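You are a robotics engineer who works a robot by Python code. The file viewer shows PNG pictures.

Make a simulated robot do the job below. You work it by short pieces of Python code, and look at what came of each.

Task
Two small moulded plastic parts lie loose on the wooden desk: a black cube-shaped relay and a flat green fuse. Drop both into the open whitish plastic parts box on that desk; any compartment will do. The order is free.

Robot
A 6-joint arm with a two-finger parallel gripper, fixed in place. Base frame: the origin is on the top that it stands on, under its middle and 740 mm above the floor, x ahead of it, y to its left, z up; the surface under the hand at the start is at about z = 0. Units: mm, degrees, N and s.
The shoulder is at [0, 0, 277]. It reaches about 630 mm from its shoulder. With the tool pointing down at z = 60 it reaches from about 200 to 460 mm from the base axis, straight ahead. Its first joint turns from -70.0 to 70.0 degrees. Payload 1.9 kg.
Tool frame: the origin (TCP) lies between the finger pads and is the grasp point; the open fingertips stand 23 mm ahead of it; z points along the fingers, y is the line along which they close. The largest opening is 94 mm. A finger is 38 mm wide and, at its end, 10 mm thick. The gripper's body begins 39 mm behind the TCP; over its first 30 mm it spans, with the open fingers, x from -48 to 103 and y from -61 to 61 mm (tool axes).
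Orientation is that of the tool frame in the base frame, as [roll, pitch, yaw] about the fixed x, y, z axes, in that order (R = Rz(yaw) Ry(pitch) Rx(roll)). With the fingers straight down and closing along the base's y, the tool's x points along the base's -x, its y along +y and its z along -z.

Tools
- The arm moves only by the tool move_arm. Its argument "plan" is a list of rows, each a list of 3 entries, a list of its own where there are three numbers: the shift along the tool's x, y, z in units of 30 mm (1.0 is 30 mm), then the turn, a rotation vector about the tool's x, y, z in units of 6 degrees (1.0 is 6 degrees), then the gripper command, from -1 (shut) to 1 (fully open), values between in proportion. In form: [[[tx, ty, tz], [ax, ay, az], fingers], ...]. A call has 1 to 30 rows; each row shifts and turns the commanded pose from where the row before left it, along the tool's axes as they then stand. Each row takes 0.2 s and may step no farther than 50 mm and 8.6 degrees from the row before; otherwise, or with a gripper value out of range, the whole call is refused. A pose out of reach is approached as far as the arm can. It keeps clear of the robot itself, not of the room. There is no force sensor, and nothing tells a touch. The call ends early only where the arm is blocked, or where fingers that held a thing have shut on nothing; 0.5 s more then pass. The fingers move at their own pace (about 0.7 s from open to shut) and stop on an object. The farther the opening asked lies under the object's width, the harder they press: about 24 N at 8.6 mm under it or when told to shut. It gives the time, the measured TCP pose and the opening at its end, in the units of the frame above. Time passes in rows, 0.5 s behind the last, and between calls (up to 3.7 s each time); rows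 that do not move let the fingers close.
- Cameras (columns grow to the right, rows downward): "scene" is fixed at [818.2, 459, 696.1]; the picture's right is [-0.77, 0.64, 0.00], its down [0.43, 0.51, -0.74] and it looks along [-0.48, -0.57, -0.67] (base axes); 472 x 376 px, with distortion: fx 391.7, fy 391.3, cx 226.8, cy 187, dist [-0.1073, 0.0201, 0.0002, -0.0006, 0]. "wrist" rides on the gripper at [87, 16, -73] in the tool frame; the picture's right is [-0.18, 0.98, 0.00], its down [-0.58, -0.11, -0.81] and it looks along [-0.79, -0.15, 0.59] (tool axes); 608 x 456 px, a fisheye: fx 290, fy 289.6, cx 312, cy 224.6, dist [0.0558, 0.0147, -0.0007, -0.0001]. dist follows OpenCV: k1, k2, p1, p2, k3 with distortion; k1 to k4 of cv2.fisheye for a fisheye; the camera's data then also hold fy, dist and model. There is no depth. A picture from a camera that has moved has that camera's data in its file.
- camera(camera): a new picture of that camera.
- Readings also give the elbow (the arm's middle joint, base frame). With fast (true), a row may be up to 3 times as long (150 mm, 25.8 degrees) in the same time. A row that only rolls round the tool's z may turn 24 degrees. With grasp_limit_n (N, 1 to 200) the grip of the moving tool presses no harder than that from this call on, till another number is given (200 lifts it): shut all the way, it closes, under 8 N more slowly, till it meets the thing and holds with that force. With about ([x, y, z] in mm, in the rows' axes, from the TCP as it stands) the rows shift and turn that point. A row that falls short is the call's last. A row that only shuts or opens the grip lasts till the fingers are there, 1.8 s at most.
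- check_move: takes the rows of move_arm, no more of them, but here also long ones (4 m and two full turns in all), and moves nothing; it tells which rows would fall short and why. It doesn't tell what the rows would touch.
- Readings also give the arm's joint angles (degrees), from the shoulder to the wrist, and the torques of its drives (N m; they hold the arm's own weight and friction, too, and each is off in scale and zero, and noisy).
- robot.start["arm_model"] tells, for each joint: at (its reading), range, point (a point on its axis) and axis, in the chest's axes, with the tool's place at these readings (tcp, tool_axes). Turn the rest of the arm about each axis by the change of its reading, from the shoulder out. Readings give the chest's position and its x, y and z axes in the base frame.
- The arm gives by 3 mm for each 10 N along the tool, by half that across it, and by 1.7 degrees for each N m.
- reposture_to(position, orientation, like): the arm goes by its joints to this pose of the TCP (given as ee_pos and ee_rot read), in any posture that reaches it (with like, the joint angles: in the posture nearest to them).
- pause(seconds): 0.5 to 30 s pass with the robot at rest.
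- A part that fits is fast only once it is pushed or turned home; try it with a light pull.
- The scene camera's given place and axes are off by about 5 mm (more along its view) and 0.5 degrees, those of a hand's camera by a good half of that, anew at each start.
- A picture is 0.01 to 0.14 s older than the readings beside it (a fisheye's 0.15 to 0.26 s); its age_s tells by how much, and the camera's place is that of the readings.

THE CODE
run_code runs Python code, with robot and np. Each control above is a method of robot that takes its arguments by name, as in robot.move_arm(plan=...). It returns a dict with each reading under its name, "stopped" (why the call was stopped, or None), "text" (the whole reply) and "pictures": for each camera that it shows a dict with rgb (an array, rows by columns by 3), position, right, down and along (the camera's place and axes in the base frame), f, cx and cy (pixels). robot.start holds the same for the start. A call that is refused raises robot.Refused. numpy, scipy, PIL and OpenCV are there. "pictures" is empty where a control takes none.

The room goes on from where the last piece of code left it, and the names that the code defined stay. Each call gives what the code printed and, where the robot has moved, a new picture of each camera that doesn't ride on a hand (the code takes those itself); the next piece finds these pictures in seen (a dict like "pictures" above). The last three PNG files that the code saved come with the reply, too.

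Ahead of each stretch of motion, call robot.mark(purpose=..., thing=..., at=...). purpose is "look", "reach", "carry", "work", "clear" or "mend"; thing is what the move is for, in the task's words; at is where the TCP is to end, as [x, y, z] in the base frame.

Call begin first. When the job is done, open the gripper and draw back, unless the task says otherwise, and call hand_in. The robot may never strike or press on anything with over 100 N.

Request:
begin()

```text
The code runs in /workdir/runs/start0.
time: 0.0
ee_pos: [223.4, -230.8, 283.5]
ee_rot: [180.0, 0.1, 179.9]
gripper_width: 94.3
joint angles: [46.1, 23.4, 0.0, 88.7, -22.8, 80.2, -69.0]
joint torques: [-0.06, -6.91, -0.79, -1.98, -0.08, 0.09, 0.07]
elbow: [84.3, -93.2, 503.7]
chest position: [-0.6, 0.7, 277.7]
chest axes: [[1.0, -0.0002, 0.0], [0.0002, 1.0, 0.0], [0.0, 0.0, 1.0]]
at 0 s; pictures: scene
```

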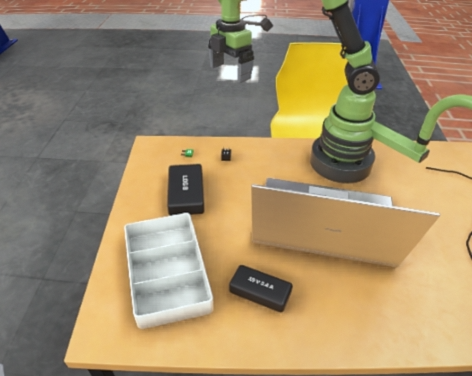

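```python
from PIL import Image
import cv2
print({k:v for k,v in robot.start.items() if k not in ('pictures',)})
s=robot.camera(camera='scene'); w=robot.camera(camera='wrist')
S=s['pictures']['scene']; W=w['pictures']['wrist']
for P in (S,W): print({k:v for k,v in P.items() if k!='rgb'})
Image.fromarray(S['rgb']).resize((1416,1128),Image.LANCZOS).save('s.png')
Image.fromarray(S['rgb'][125:225,150:260]).resize((1100,1000),Image.BICUBIC).save('sc.png')
Image.fromarray(W['rgb']).resize((1216,912),Image.LANCZOS).save('w.png')
```

```text
{'stopped': None, 'text': 'time: 0.0\nee_pos: [223.4, -230.8, 283.5]\nee_rot: [180.0, 0.1, 179.9]\ngripper_width: 94.3\njoint angles: [46.1, 23.4, 0.0, 88.7, -22.8, 80.2, -69.0]\njoint torques: [-0.06, -6.91, -0.79, -1.98, -0.08, 0.09, 0.07]\nelbow: [84.3, -93.2, 503.7]\nchest position: [-0.6, 0.7, 277.7]\nchest axes: [[1.0, -0.0002, 0.0], [0.0002, 1.0, 0.0], [0.0, 0.0, 1.0]]', 'time': 0.0, 'ee_pos': [223.4, -230.8, 283.5], 'ee_rot': [180.0, 0.1, 179.9], 'gripper_width': 94.3, 'joint angles': [46.1, 23.4, 0.0, 88.7, -22.8, 80.2, -69.0], 'joint torques': [-0.06, -6.91, -0.79, -1.98, -0.08, 0.09, 0.07], 'elbow': [84.3, -93.2, 503.7], 'chest position': [-0.6, 0.7, 277.7], 'chest axes': [[1.0, -0.0002, 0.0], [0.0002, 1.0, 0.0], [0.0, 0.0, 1.0]], 'arm_model': {'at': [46.12, 23.4, 0.0, 88.75, -22.78, 80.21, -68.98], 'range': [[-68.0, 68.0], [-84.0, 118.0], [0.0, 0.0], [2.0, 147.0], [-164.0, 164.0], [-164.0, 164.0], [-172.0, 172.0]], 'point': [[0.0, 0.0, -107.0], [0.0, 0.0, 0.0], [21.3, -22.1, 70.9], [86.4, -89.9, 226.8], [134.3, -139.7, 224.9], [222.7, -231.6, 173.0], [222.8, -231.6, 113.0]], 'axis': [[0.0, 0.0, -1.0], [0.7208, 0.6931, 0.0], [0.0, 0.0, 0.0], [0.7208, 0.6931, 0.0], [0.642, -0.6676, -0.3771], [0.8089, 0.3106, -0.4991], [0.0012, 0.0002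, -1.0]], 'slides': [False, False, False, False, False, False, False], 'tcp': [222.9, -231.6, 6.0], 'tool_axes': [[-1.0, 0.0, -0.0012], [0.0, 1.0, 0.0002], [0.0012, 0.0002, -1.0]]}}
{'position': array([818.2, 459. , 696.1]), 'right': array([-0.7656,  0.6433,  0.    ]), 'down': array([ 0.4295,  0.5113, -0.7444]), 'along': array([-0.4788, -0.5699, -0.6678]), 'f': 391.7, 'cx': 226.8, 'cy': 187.0, 'fy': 391.3, 'dist': array([-0.1073,  0.0201,  0.0002, -0.0006,  0.    ]), 'model': 'radial', 'age_s': 0.051}
{'position': array([ 134.2, -215.3,  356.3]), 'right': array([0.1851, 0.9828, 0.001 ]), 'down': array([ 0.5799, -0.1101,  0.8073]), 'along': array([ 0.7934, -0.1488, -0.5903]), 'f': 290.0, 'cx': 312.0, 'cy': 224.6, 'fy': 289.6, 'dist': array([ 0.0558,  0.0147, -0.0007, -0.0001]), 'model': 'fisheye', 'age_s': 0.179}
at 0 s; pictures: s.png, sc.png, w.png
```

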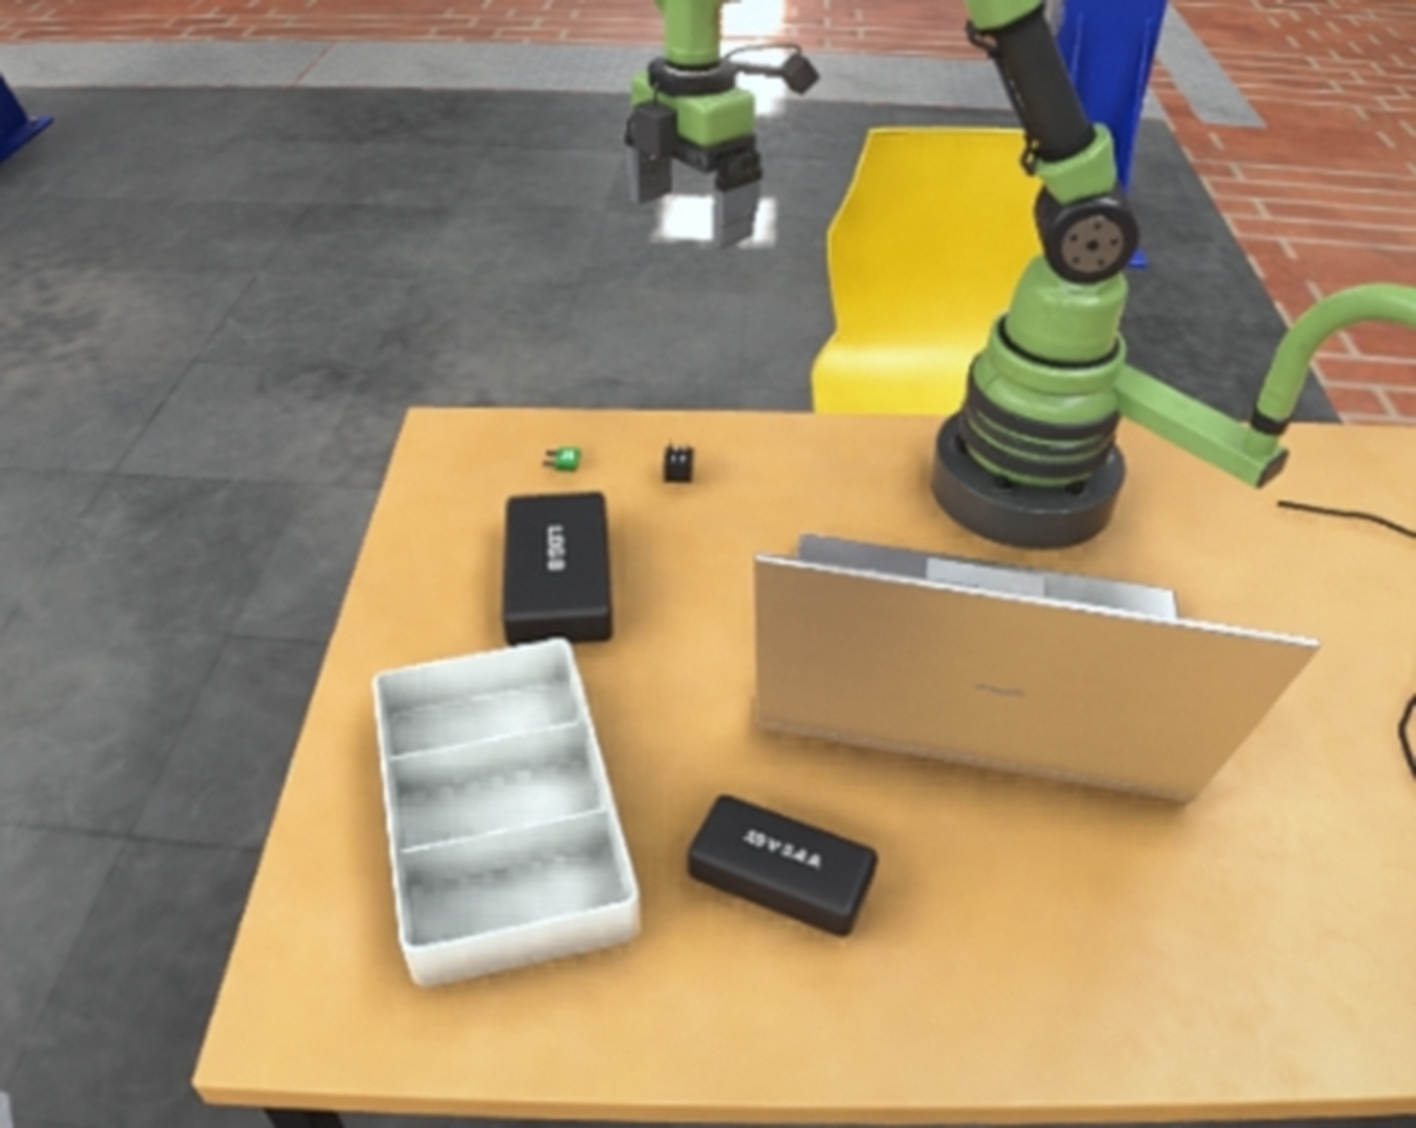

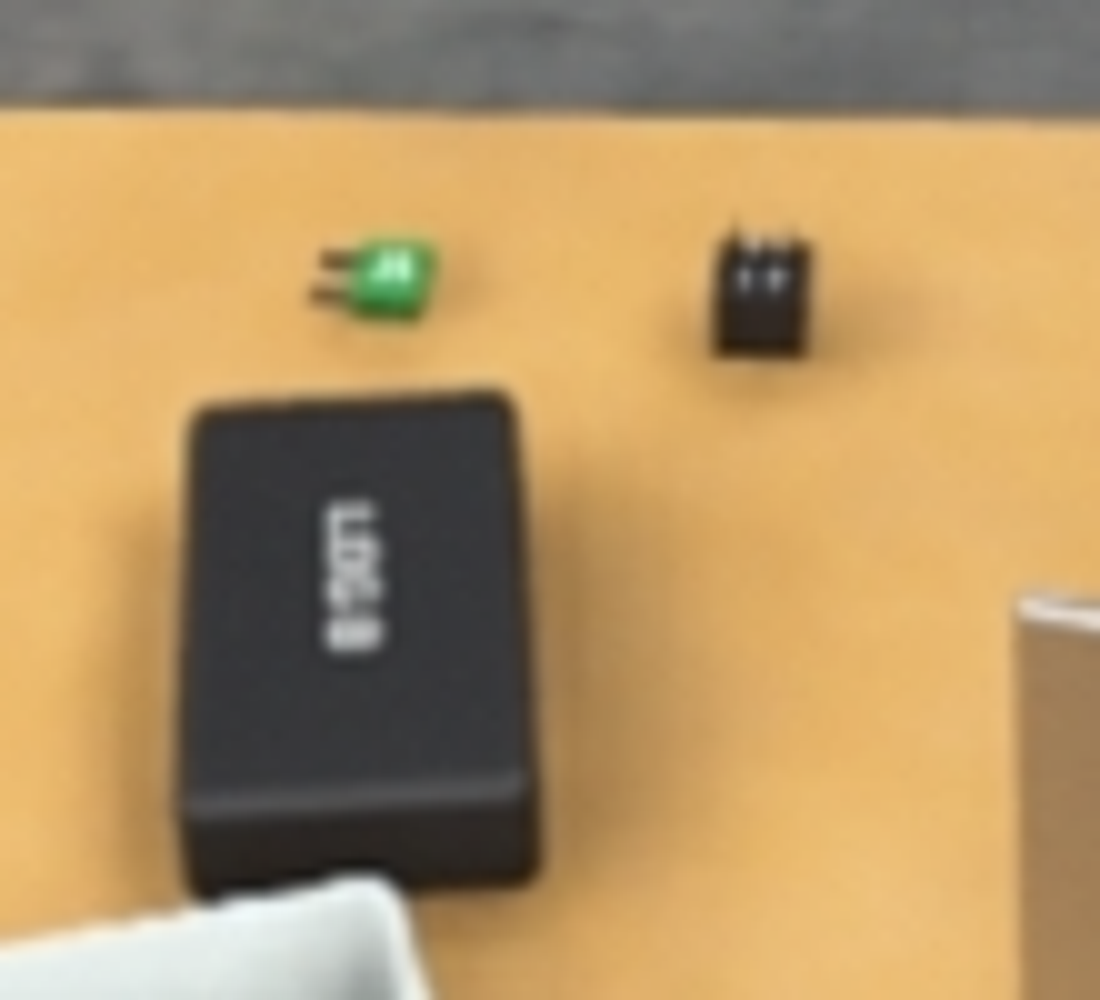

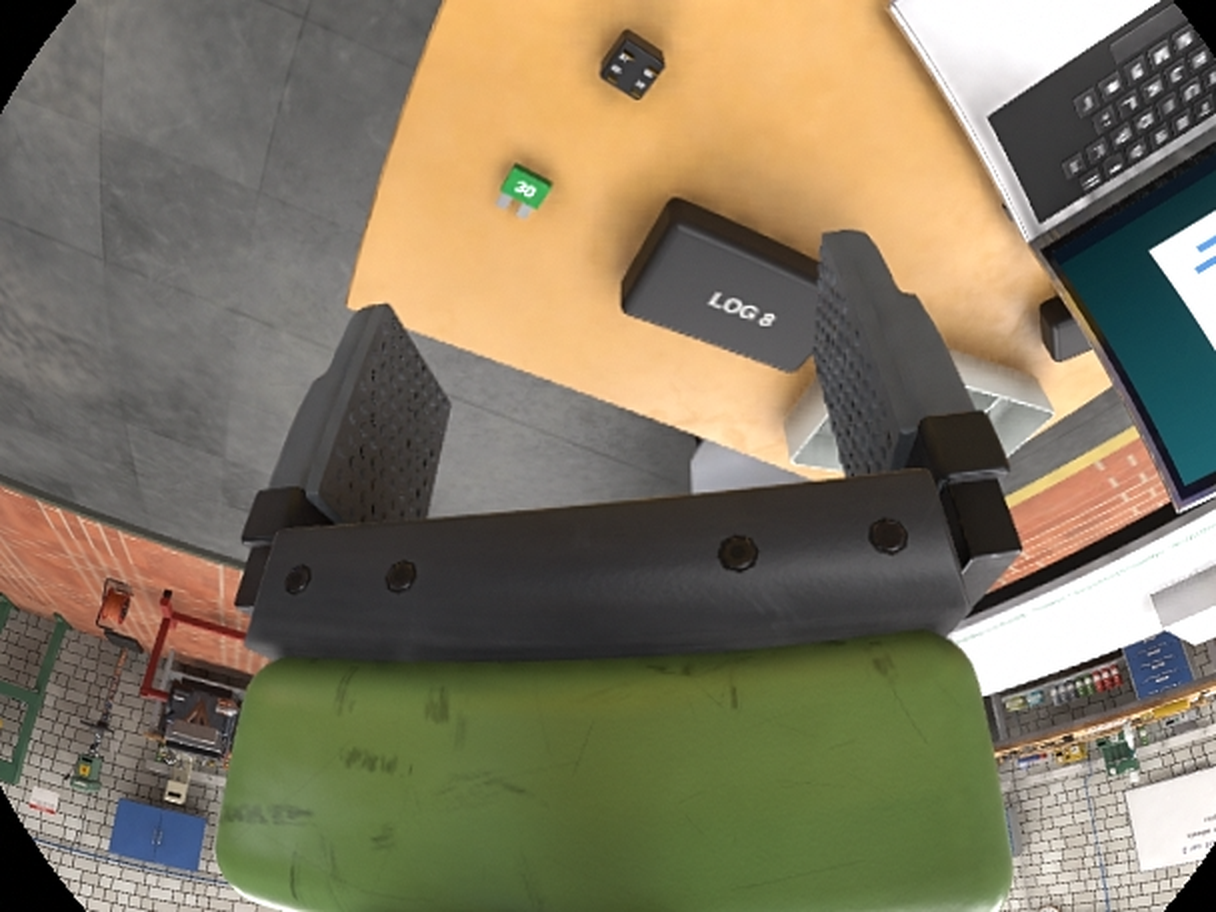

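```python
from scipy.spatial.transform import Rotation as Rot
def KD(P):
    return np.array([[P['f'],0,P['cx']],[0,P['fy'],P['cy']],[0,0,1.]]), np.array(P['dist'],float)
def RC(P):
    M=np.array([P['right'],P['down'],P['along']],float); u,_,vt=np.linalg.svd(M); return u@vt
def ray(P,uv):
    K,D=KD(P); p=np.array(uv,float).reshape(-1,1,2)
    n=(cv2.fisheye.undistortPoints(p,K,D) if P['model']=='fisheye' else cv2.undistortPoints(p,K,D)).reshape(2)
    d=RC(P).T@np.array([n[0],n[1],1]); return d/np.linalg.norm(d)
def onz(P,uv,z=0):
    d=ray(P,uv); o=np.array(P['position']); return o+d*(z-o[2])/d[2]
def proj(P,X):
    K,D=KD(P); X=np.array(X,float).reshape(-1,3); c=(X-P['position'])@RC(P).T
    if P['model']=='fisheye':
        r=np.hypot(c[:,0],c[:,1]); th=np.arctan2(r,c[:,2]); td=th*(1+D[0]*th**2+D[1]*th**4+D[2]*th**6+D[3]*th**8)
        s=td/np.maximum(r,1e-9); return np.stack([K[0,0]*c[:,0]*s+K[0,2],K[1,1]*c[:,1]*s+K[1,2]],1)
    return cv2.projectPoints(c.reshape(-1,1,3),np.zeros(3),np.zeros(3),K,D)[0].reshape(-1,2)
def tri(*obs):
    A=np.zeros((3,3));b=np.zeros(3)
    for P,uv in obs:
        d=ray(P,uv);M=np.eye(3)-np.outer(d,d);A+=M;b+=M@P['position']
    X=np.linalg.solve(A,b); return X,[np.round(proj(P,X)[0]-uv,1) for P,uv in obs]
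def top(P,x0,x1,y0,y1,z=0,s=4,grid=20):
    # image: up=+x, left=+y
    xs=np.arange(x1,x0,-1/s); ys=np.arange(y1,y0,-1/s)
    X,Y=np.meshgrid(xs,ys,indexing='ij')
    uv=proj(P,np.stack([X.ravel(),Y.ravel(),np.full(X.size,z)],1)).astype(np.float32)
    im=cv2.remap(np.ascontiguousarray(P['rgb']),uv[:,0].reshape(X.shape),uv[:,1].reshape(X.shape),cv2.INTER_CUBIC)
    ov=im.copy()
    for x in range(int(np.ceil(x0/grid))*grid,int(x1),grid):
        r=int((x1-x)*s); cv2.line(ov,(0,r),(im.shape[1],r),(0,0,255),1); cv2.putText(im,str(x),(2,r-2),0,0.45,(0,0,160),1); cv2.putText(ov,str(x),(2,r-2),0,0.45,(0,0,160),1)
    for y in range(int(np.ceil(y0/grid))*grid,int(y1),grid):
        c=int((y1-y)*s); cv2.line(ov,(c,0),(c,im.shape[0]),(0,0,255),1); cv2.putText(im,str(y),(c+2,12),0,0.45,(0,0,160),1); cv2.putText(ov,str(y),(c+2,12),0,0.45,(0,0,160),1)
    return cv2.addWeighted(im,0.75,ov,0.25,0)
def crop(P,u0,u1,v0,v1,k,name):
    Image.fromarray(P['rgb'][v0:v1,u0:u1]).resize(((u1-u0)*k,(v1-v0)*k),Image.BICUBIC).save(name)
np.set_printoptions(suppress=True,precision=2)
print('fuse',tri((S,(188.8,151.4)),(W,(262.5,94))))
print('relay',tri((S,(225.7,151)),(W,(315.5,35))))
print('log',tri((S,(184.8,182.2)),(W,(370.5,154))))
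print('corner',tri((S,(136,135.5)),(W,(173,152))))
for n,uv in dict(a=(124.5,226.5),b=(188.5,213),c=(212,298),d=(135,316)).items(): print(n,onz(S,uv,50),onz(S,uv,40))
print(onz(S,(139,328.5)),onz(S,(212,312)))
Image.fromarray(top(W,130,400,-400,-130,10,4)).save('a.png')
Image.fromarray(top(S,0,750,-450,400,0,1.3,50)).save('b.png')
crop(W,235,345,5,115,9,'c.png')
```

```text
fuse (array([ 308.06, -316.48,    6.99]), [array([1.1, 0.6]), array([-1.6,  2.2])])
relay (array([ 238.11, -232.3 ,   24.11]), [array([0.9, 0.3]), array([-1.5,  1.9])])
log (array([ 414.42, -184.09,   36.01]), [array([1.1, 0.5]), array([-1.4,  1.6])])
corner (array([ 378.79, -503.49,   -5.5 ]), [array([1.2, 1.3]), array([-1.9,  2.6])])
a [ 615.22 -138.18   50.  ] [ 612.08 -147.42   40.  ]
b [480.15 -80.42  50.  ] [474.92 -88.77  40.  ]
c [578.48 130.29  50.  ] [574.77 125.2   40.  ]
d [710.96  70.43  50.  ] [709.3   64.42  40.  ]
[710.59  68.62   0.  ] [579.89 129.94   0.  ]
at 0 s; pictures: a.png, b.png, c.png
```

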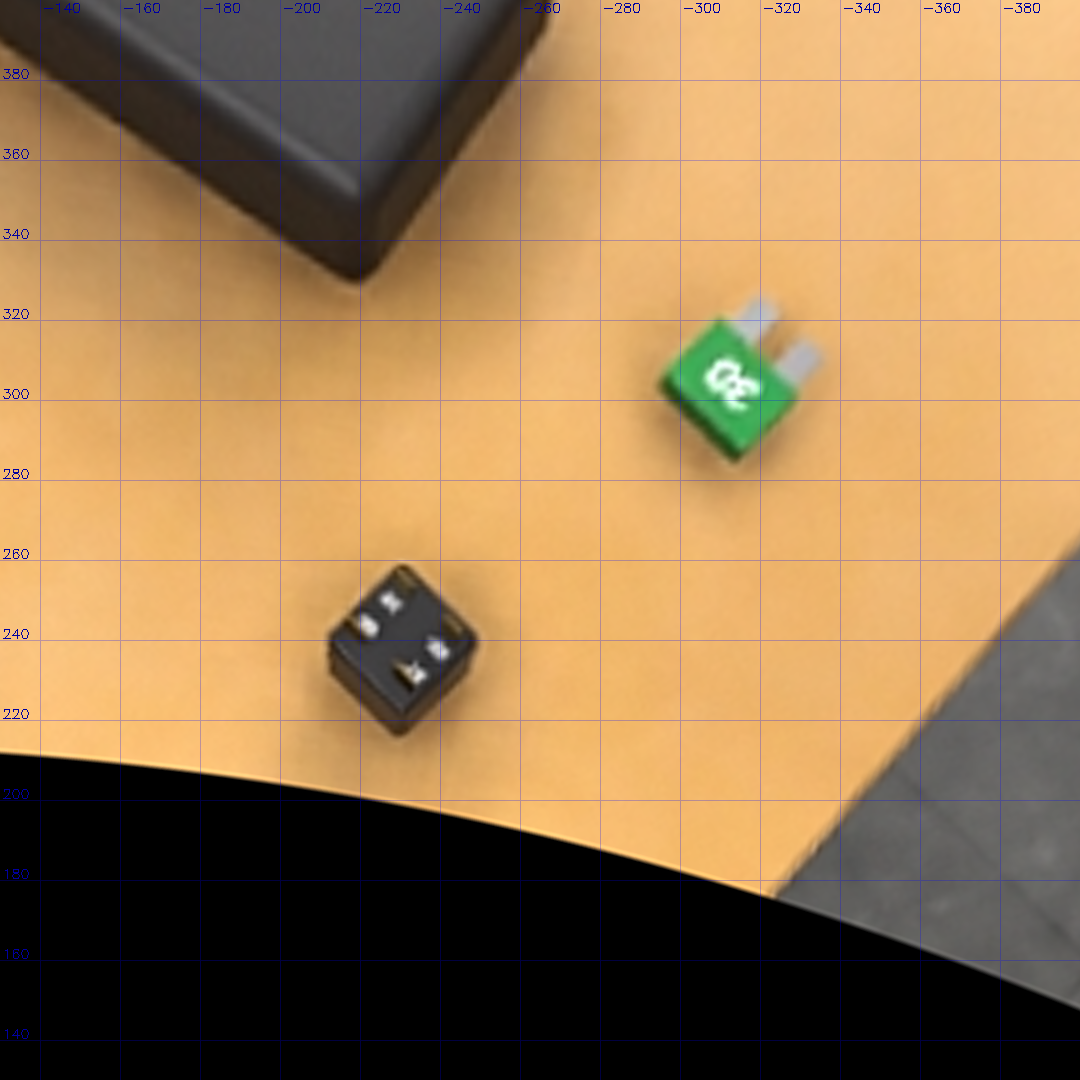

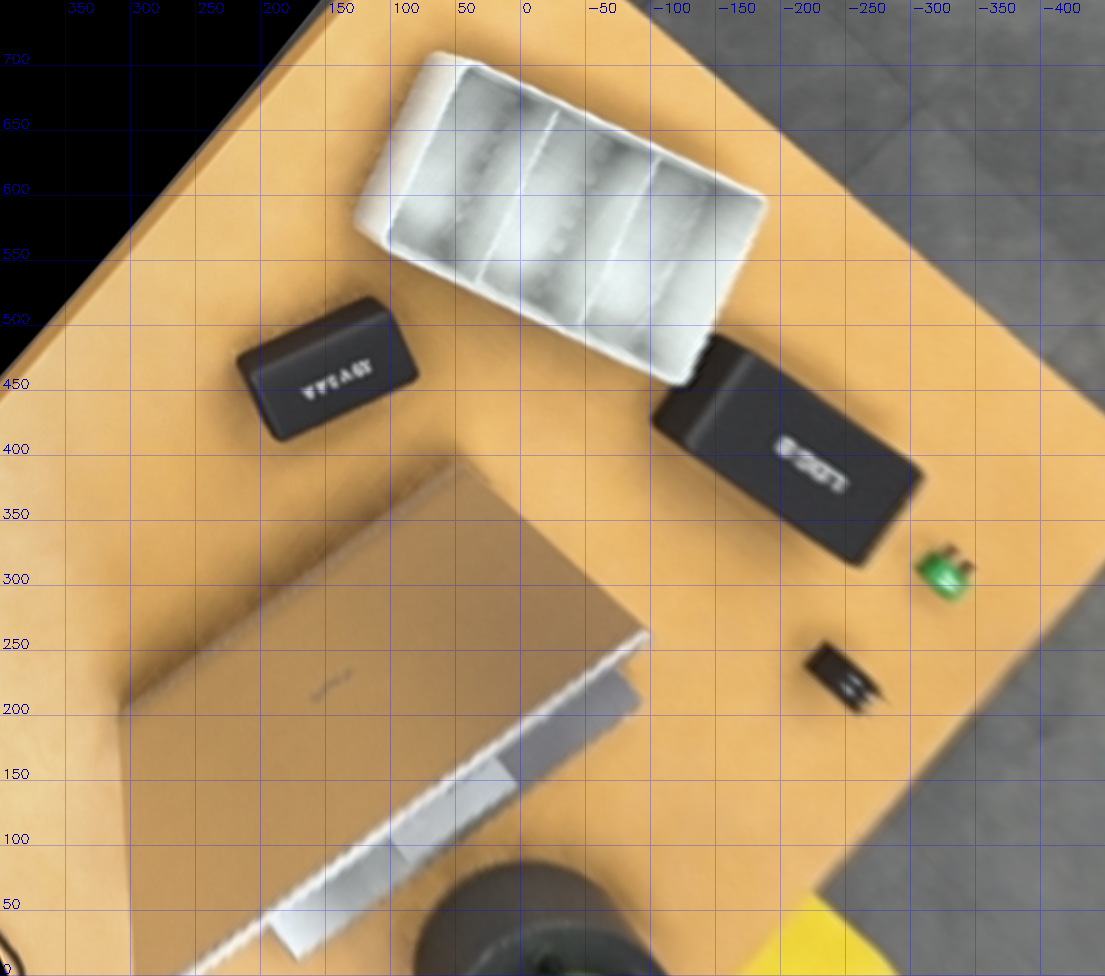

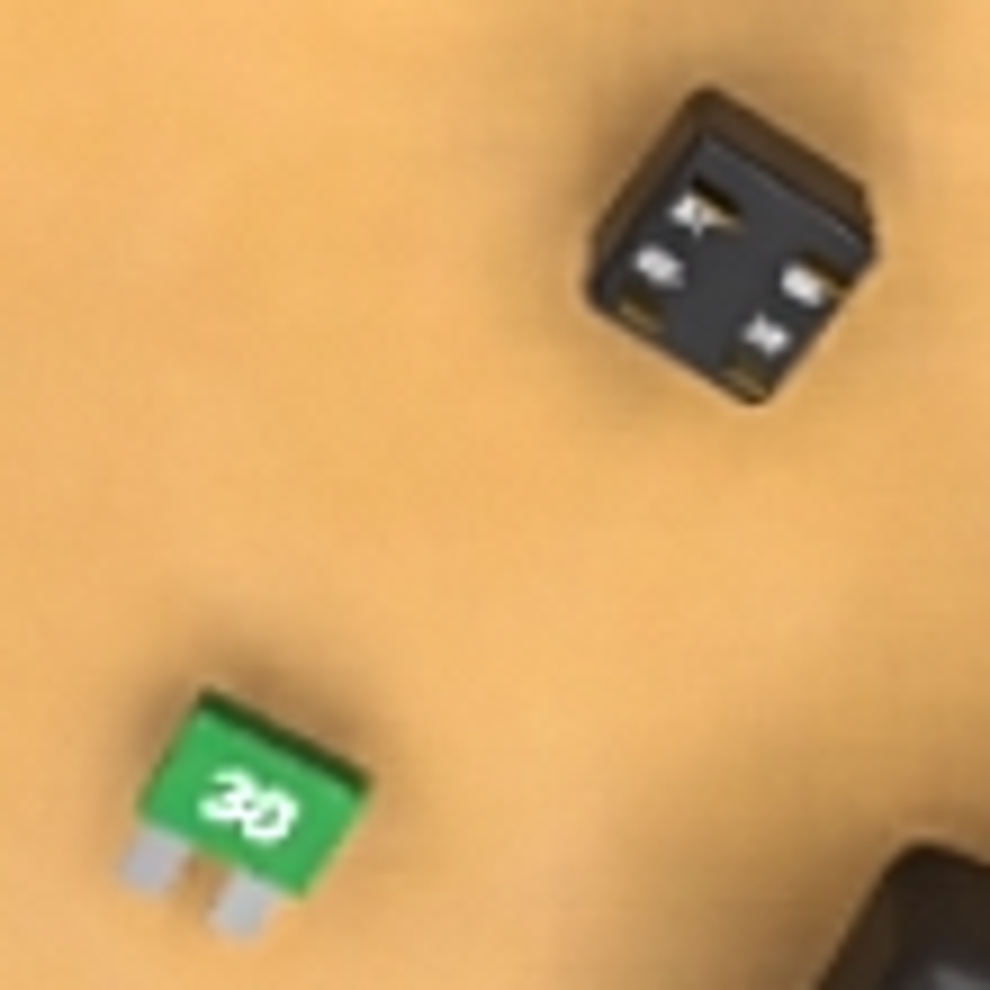

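```python
from scipy.spatial.transform import Slerp
def Rtool(yaw,tilt=0):
    # fingers down, tilted outward by tilt, heading yaw
    return Rot.from_euler('z',yaw,degrees=True)*Rot.from_euler('y',-tilt,degrees=True)*Rot.from_matrix(np.diag([-1.,1,-1]))
def pose(r): return np.array(r['ee_pos'],float),Rot.from_euler('xyz',r['ee_rot'],degrees=True)
def g(w): return float(np.clip(w/94*2-1,-1,1))
def rows_from(p0,R0,seq):
    rows=[];p,R=p0,R0
    for q,Q,gr in seq:
        t=R.inv().apply(np.array(q)-p)/30; a=(R.inv()*Q).as_rotvec(degrees=True)/6
        rows.append([[float(x) for x in t],[float(x) for x in a],float(gr)]); p,R=np.array(q,float),Q
    return rows
def ease(t): return 0.5*t+0.5*(3*t*t-2*t**3)
def line(p0,R0,p1,R1,n,g0,g1):
    sl=Slerp([0,1],Rot.concatenate([R0,R1]))
    return [(p0+(np.array(p1)-p0)*ease(i/n),sl(ease(i/n)),g0+(g1-g0)*i/n) for i in range(1,n+1)]
def stats(rows): return len(rows),max(np.linalg.norm(r[0])*30 for r in rows),max(np.linalg.norm(r[1])*6 for r in rows)
cur=robot.start
p0,R0=pose(cur)
rows=rows_from(p0,R0,line(p0,R0,[235,-230,85],Rtool(-45),8,1,g(60)))
print(stats(rows)); print(robot.check_move(plan=rows)['text'])
for tgt,yaw,tilt in [([535,-62,55],-20,30),([535,-62,55],-20,35),([535,-62,55],-20,40),([545,-66,55],-20,40),([545,-66,55],-20,45),([304,-313,24],-47,0)]:
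    print(tgt,yaw,tilt,robot.check_move(plan=rows_from(p0,R0,[(np.array(tgt)+[-20,0,80],Rtool(yaw,tilt),1),(tgt,Rtool(yaw,tilt),1)]))['text'])
print('lid top corner',tri((S,(252,185.5)),(W,(590,256))))
print('box a',tri((S,(124.5,225.5)),(W,(394,231))))
print('box d',tri((S,(135,316.5)),(W,(527,206))))
crop(S,110,230,200,335,8,'a.png'); crop(W,380,608,130,280,5,'b.png')
```

```text
(8, np.float64(30.68043113139489), np.float64(6.927945981307177))
every row is in reach
[535, -62, 55] -20 30 every row is in reach
[535, -62, 55] -20 35 every row is in reach
[535, -62, 55] -20 40 every row is in reach
[545, -66, 55] -20 40 every row is in reach
[545, -66, 55] -20 45 every row is in reach
[304, -313, 24] -47 0 every row is in reach
lid top corner (array([442.71,  85.9 , 226.6 ]), [array([1.1, 0.1]), array([-1.4,  0.7])])
box a (array([ 610.38, -144.19,   42.35]), [array([1.2, 0.8]), array([-1. ,  1.2])])
box d (array([662.67, 117.74,  33.15]), [array([37.3,  7.1]), array([-22. ,  22.7])])
at 0 s; pictures: scene, a.png, b.png
```

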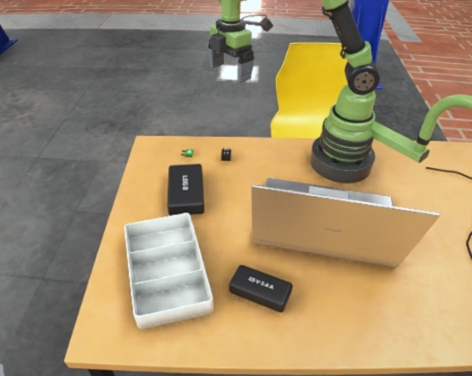

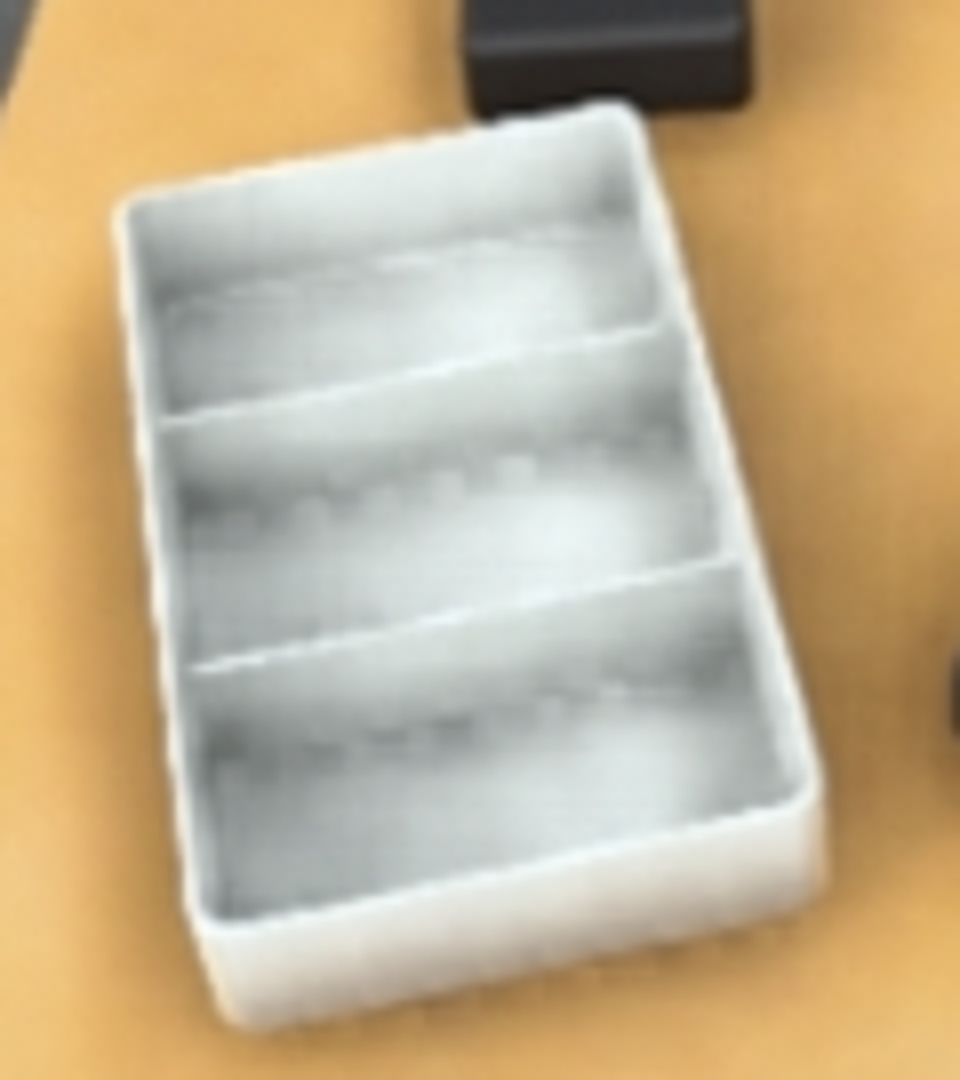

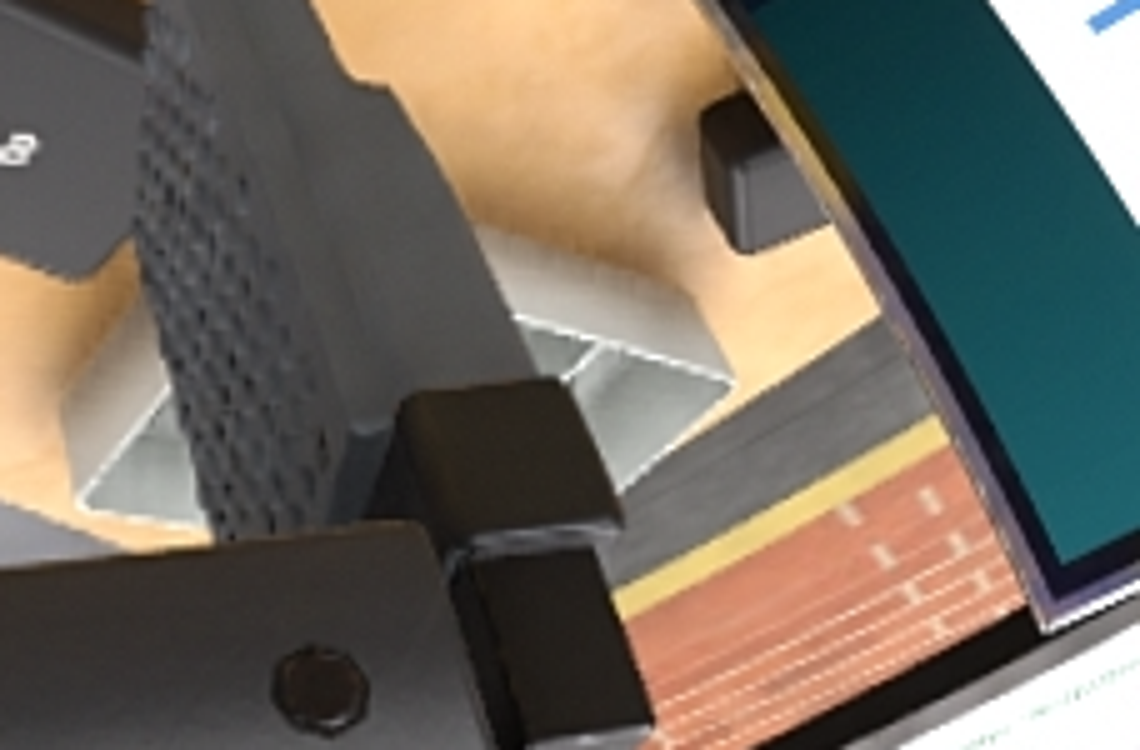

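```python
robot.mark(purpose='reach',thing='black relay',at=[235,-230,28])
cur=robot.move_arm(plan=rows)
print(cur['text'])
W1=robot.camera(camera='wrist')['pictures']['wrist']
Image.fromarray(W1['rgb']).resize((1216,912),Image.LANCZOS).save('w.png')
Image.fromarray(np.hstack([top(P,200,270,-265,-195,24,9,10) for P in (W,W1)])).save('a.png')
Image.fromarray(np.hstack([top(P,270,340,-350,-280,8,9,10) for P in (W,W1)])).save('b.png')
```

```text
time: 2.2
ee_pos: [232.9, -229.5, 84.4]
ee_rot: [179.9, 0.0, 135.2]
gripper_width: 60.1
joint angles: [44.4, 50.6, 0.0, 102.7, -8.0, 30.9, -7.4]
joint torques: [-0.27, -7.46, -0.52, -0.66, -0.01, 0.03, 0.1]
elbow: [151.7, -152.2, 420.7]
joints allow a turn about the tool's z of: [180.0, -160.0]
chest position: [-0.6, 0.7, 277.7]
chest axes: [[1.0, 0.0, 0.0], [0.0, 1.0, 0.0], [0.0, 0.0, 1.0]]
at 2 s; pictures: scene, w.png, a.png, b.png
```

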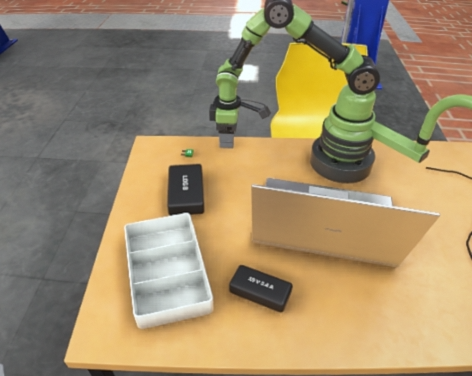

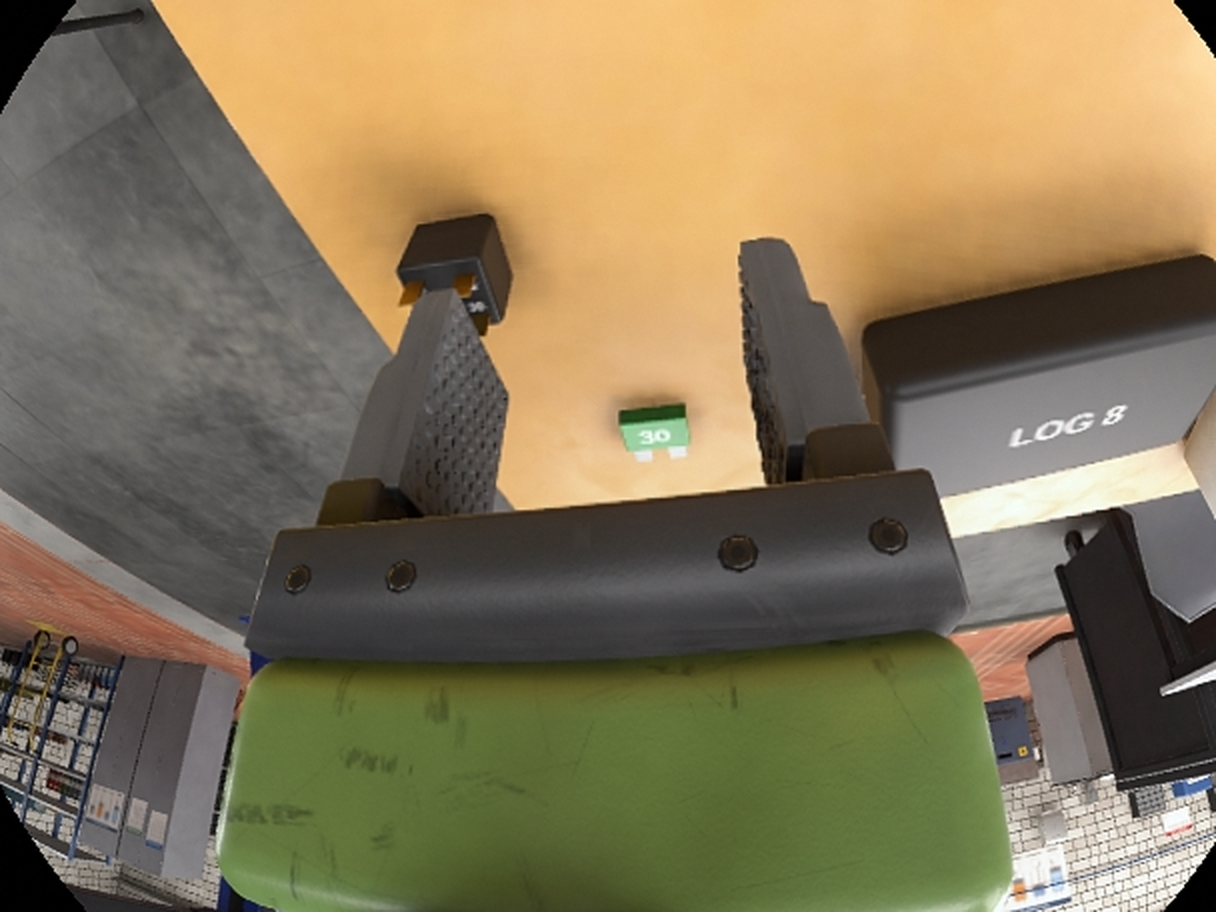

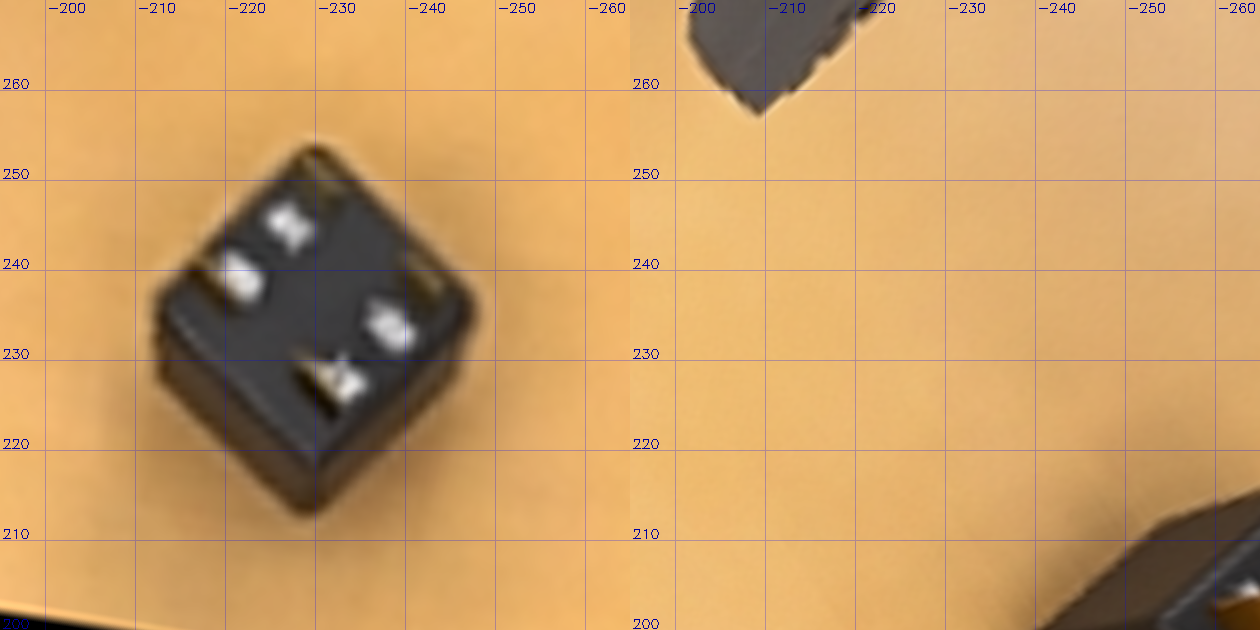

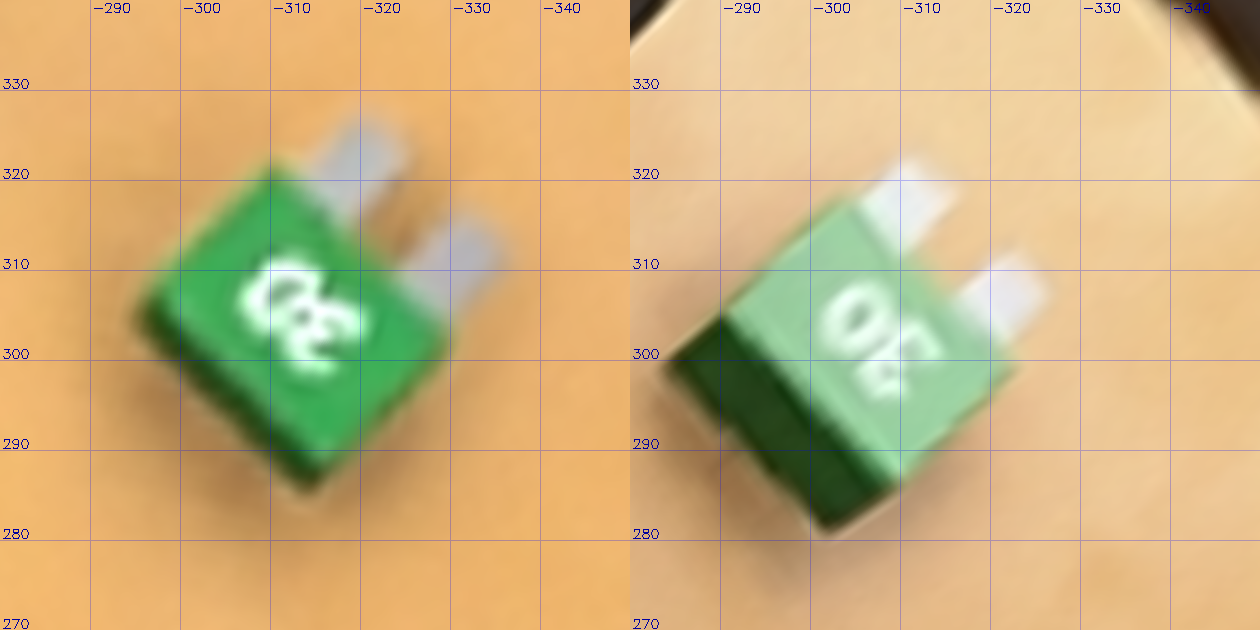

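```python
r=robot.camera(camera='wrist'); W2=r['pictures']['wrist']; print(r['text'])
S2=robot.camera(camera='scene')['pictures']['scene']
print(W1['position'],W2['position'],W1['along'],W2['along'])
Image.fromarray(np.hstack([top(P,160,230,-300,-230,24,9,10) for P in (W1,W2)])).save('a.png')
Image.fromarray(np.hstack([cv2.resize(P['rgb'][90:250,180:360],None,fx=4.5,fy=4.5,interpolation=cv2.INTER_CUBIC) for P in (W1,W2)])).save('b.png')
crop(S2,160,290,70,180,9,'c.png')
```

```text
taken
[ 182.6 -155.4  156.7] [ 182.6 -155.4  156.7] [ 0.46 -0.66 -0.59] [ 0.46 -0.66 -0.59]
at 2 s; pictures: a.png, b.png, c.png
```

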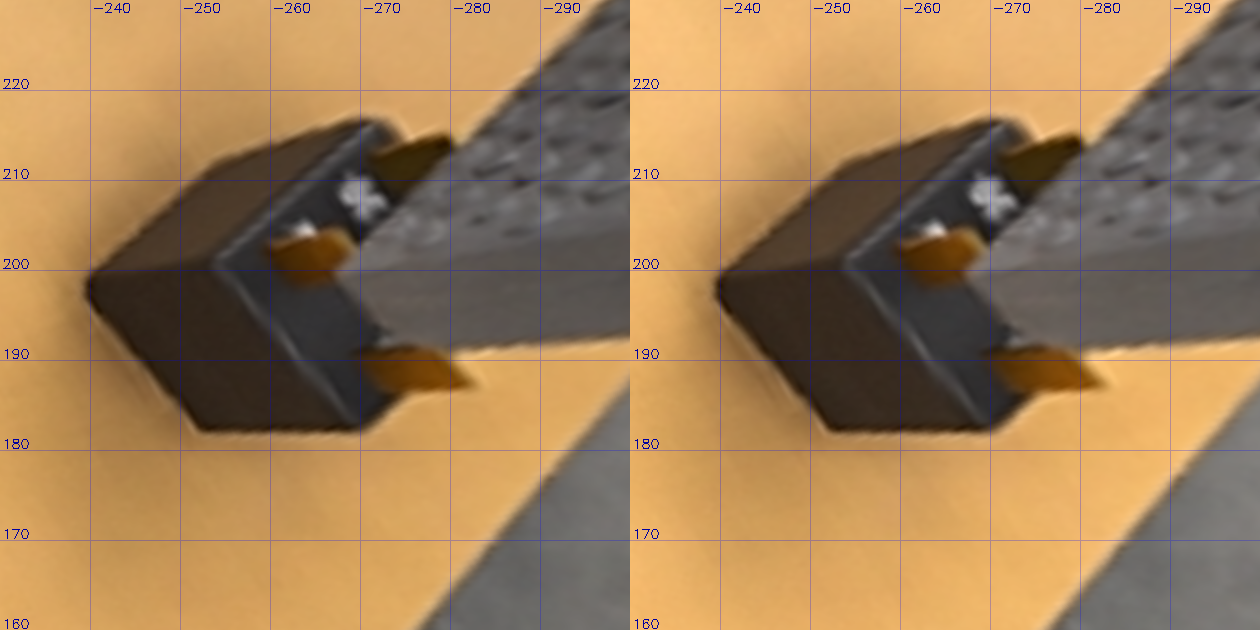

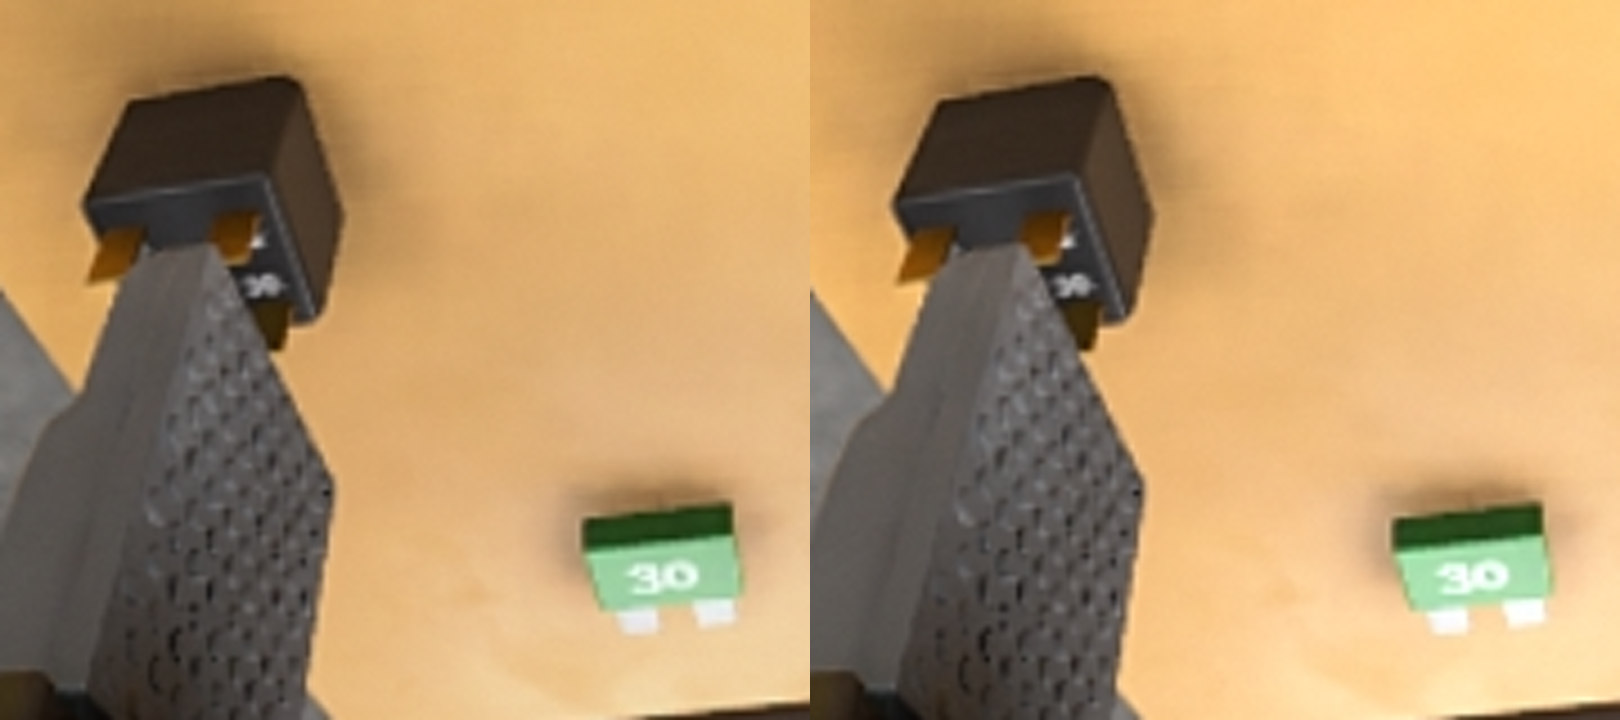

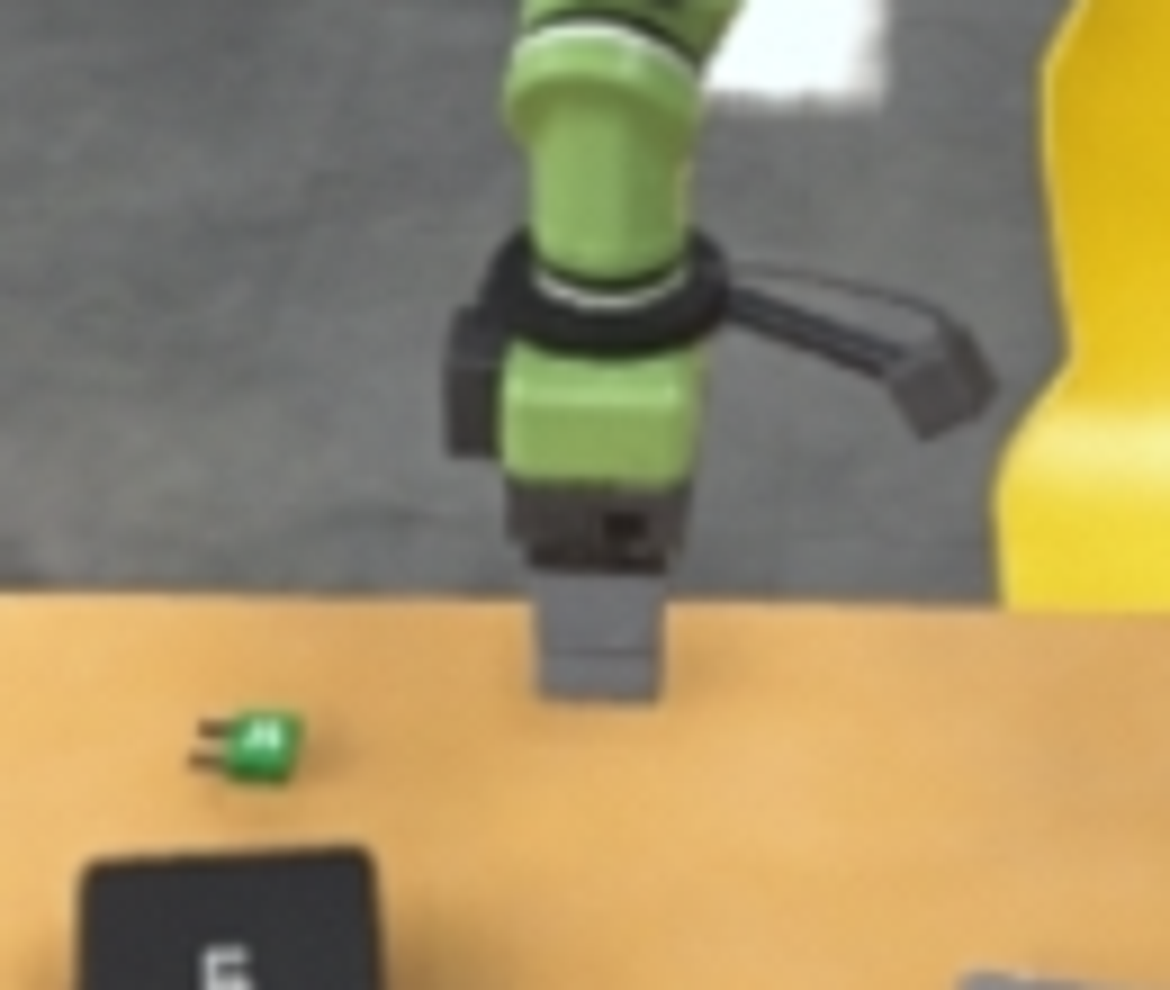

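```python
def fingerpts(r,w):
    p,R=pose(r); return np.array([p+R.apply([x,s*(w/2+t),23]) for s in(-1,1) for x in (19,-19) for t in (0,10)])
def show(P,pts,u0,u1,v0,v1,k):
    im=cv2.resize(P['rgb'][v0:v1,u0:u1],None,fx=k,fy=k,interpolation=cv2.INTER_CUBIC)
    for u,v in proj(P,pts):
        cv2.circle(im,(int((u-u0+.5)*k),int((v-v0+.5)*k)),3,(255,0,0),-1)
    return im
print(proj(W,fingerpts(robot.start,94.3))); print(proj(W1,fingerpts(cur,60.1)))
Image.fromarray(show(W,fingerpts(robot.start,94.3),150,470,100,230,5)).save('a.png')
Image.fromarray(show(W1,fingerpts(cur,60.1),150,470,100,230,5)).save('b.png')
Image.fromarray(np.hstack([top(P,120,520,-530,-80,0,1.7,50) for P in (W,W1)])).save('c.png')
for r_,P in((robot.start,W),(cur,W1)):
    p,R=pose(r_); print(R.inv().apply(P['position']-p),R.inv().apply(P['along']))
```

```text
[[202.25 157.5 ]
 [183.44 161.61]
 [233.96 210.23]
 [217.38 212.5 ]
 [422.05 124.65]
 [445.54 122.74]
 [415.17 188.31]
 [434.47 186.29]]
[[232.82 149.73]
 [211.98 153.92]
 [260.59 205.87]
 [242.73 208.22]
 [376.88 127.67]
 [401.76 125.08]
 [378.61 191.68]
 [398.72 189.49]]
[ 89.1   15.34 -72.96] [-0.79 -0.15  0.59]
[ 87.9   17.26 -72.27] [-0.79 -0.15  0.59]
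at 2 s; pictures: a.png, b.png, c.png
```

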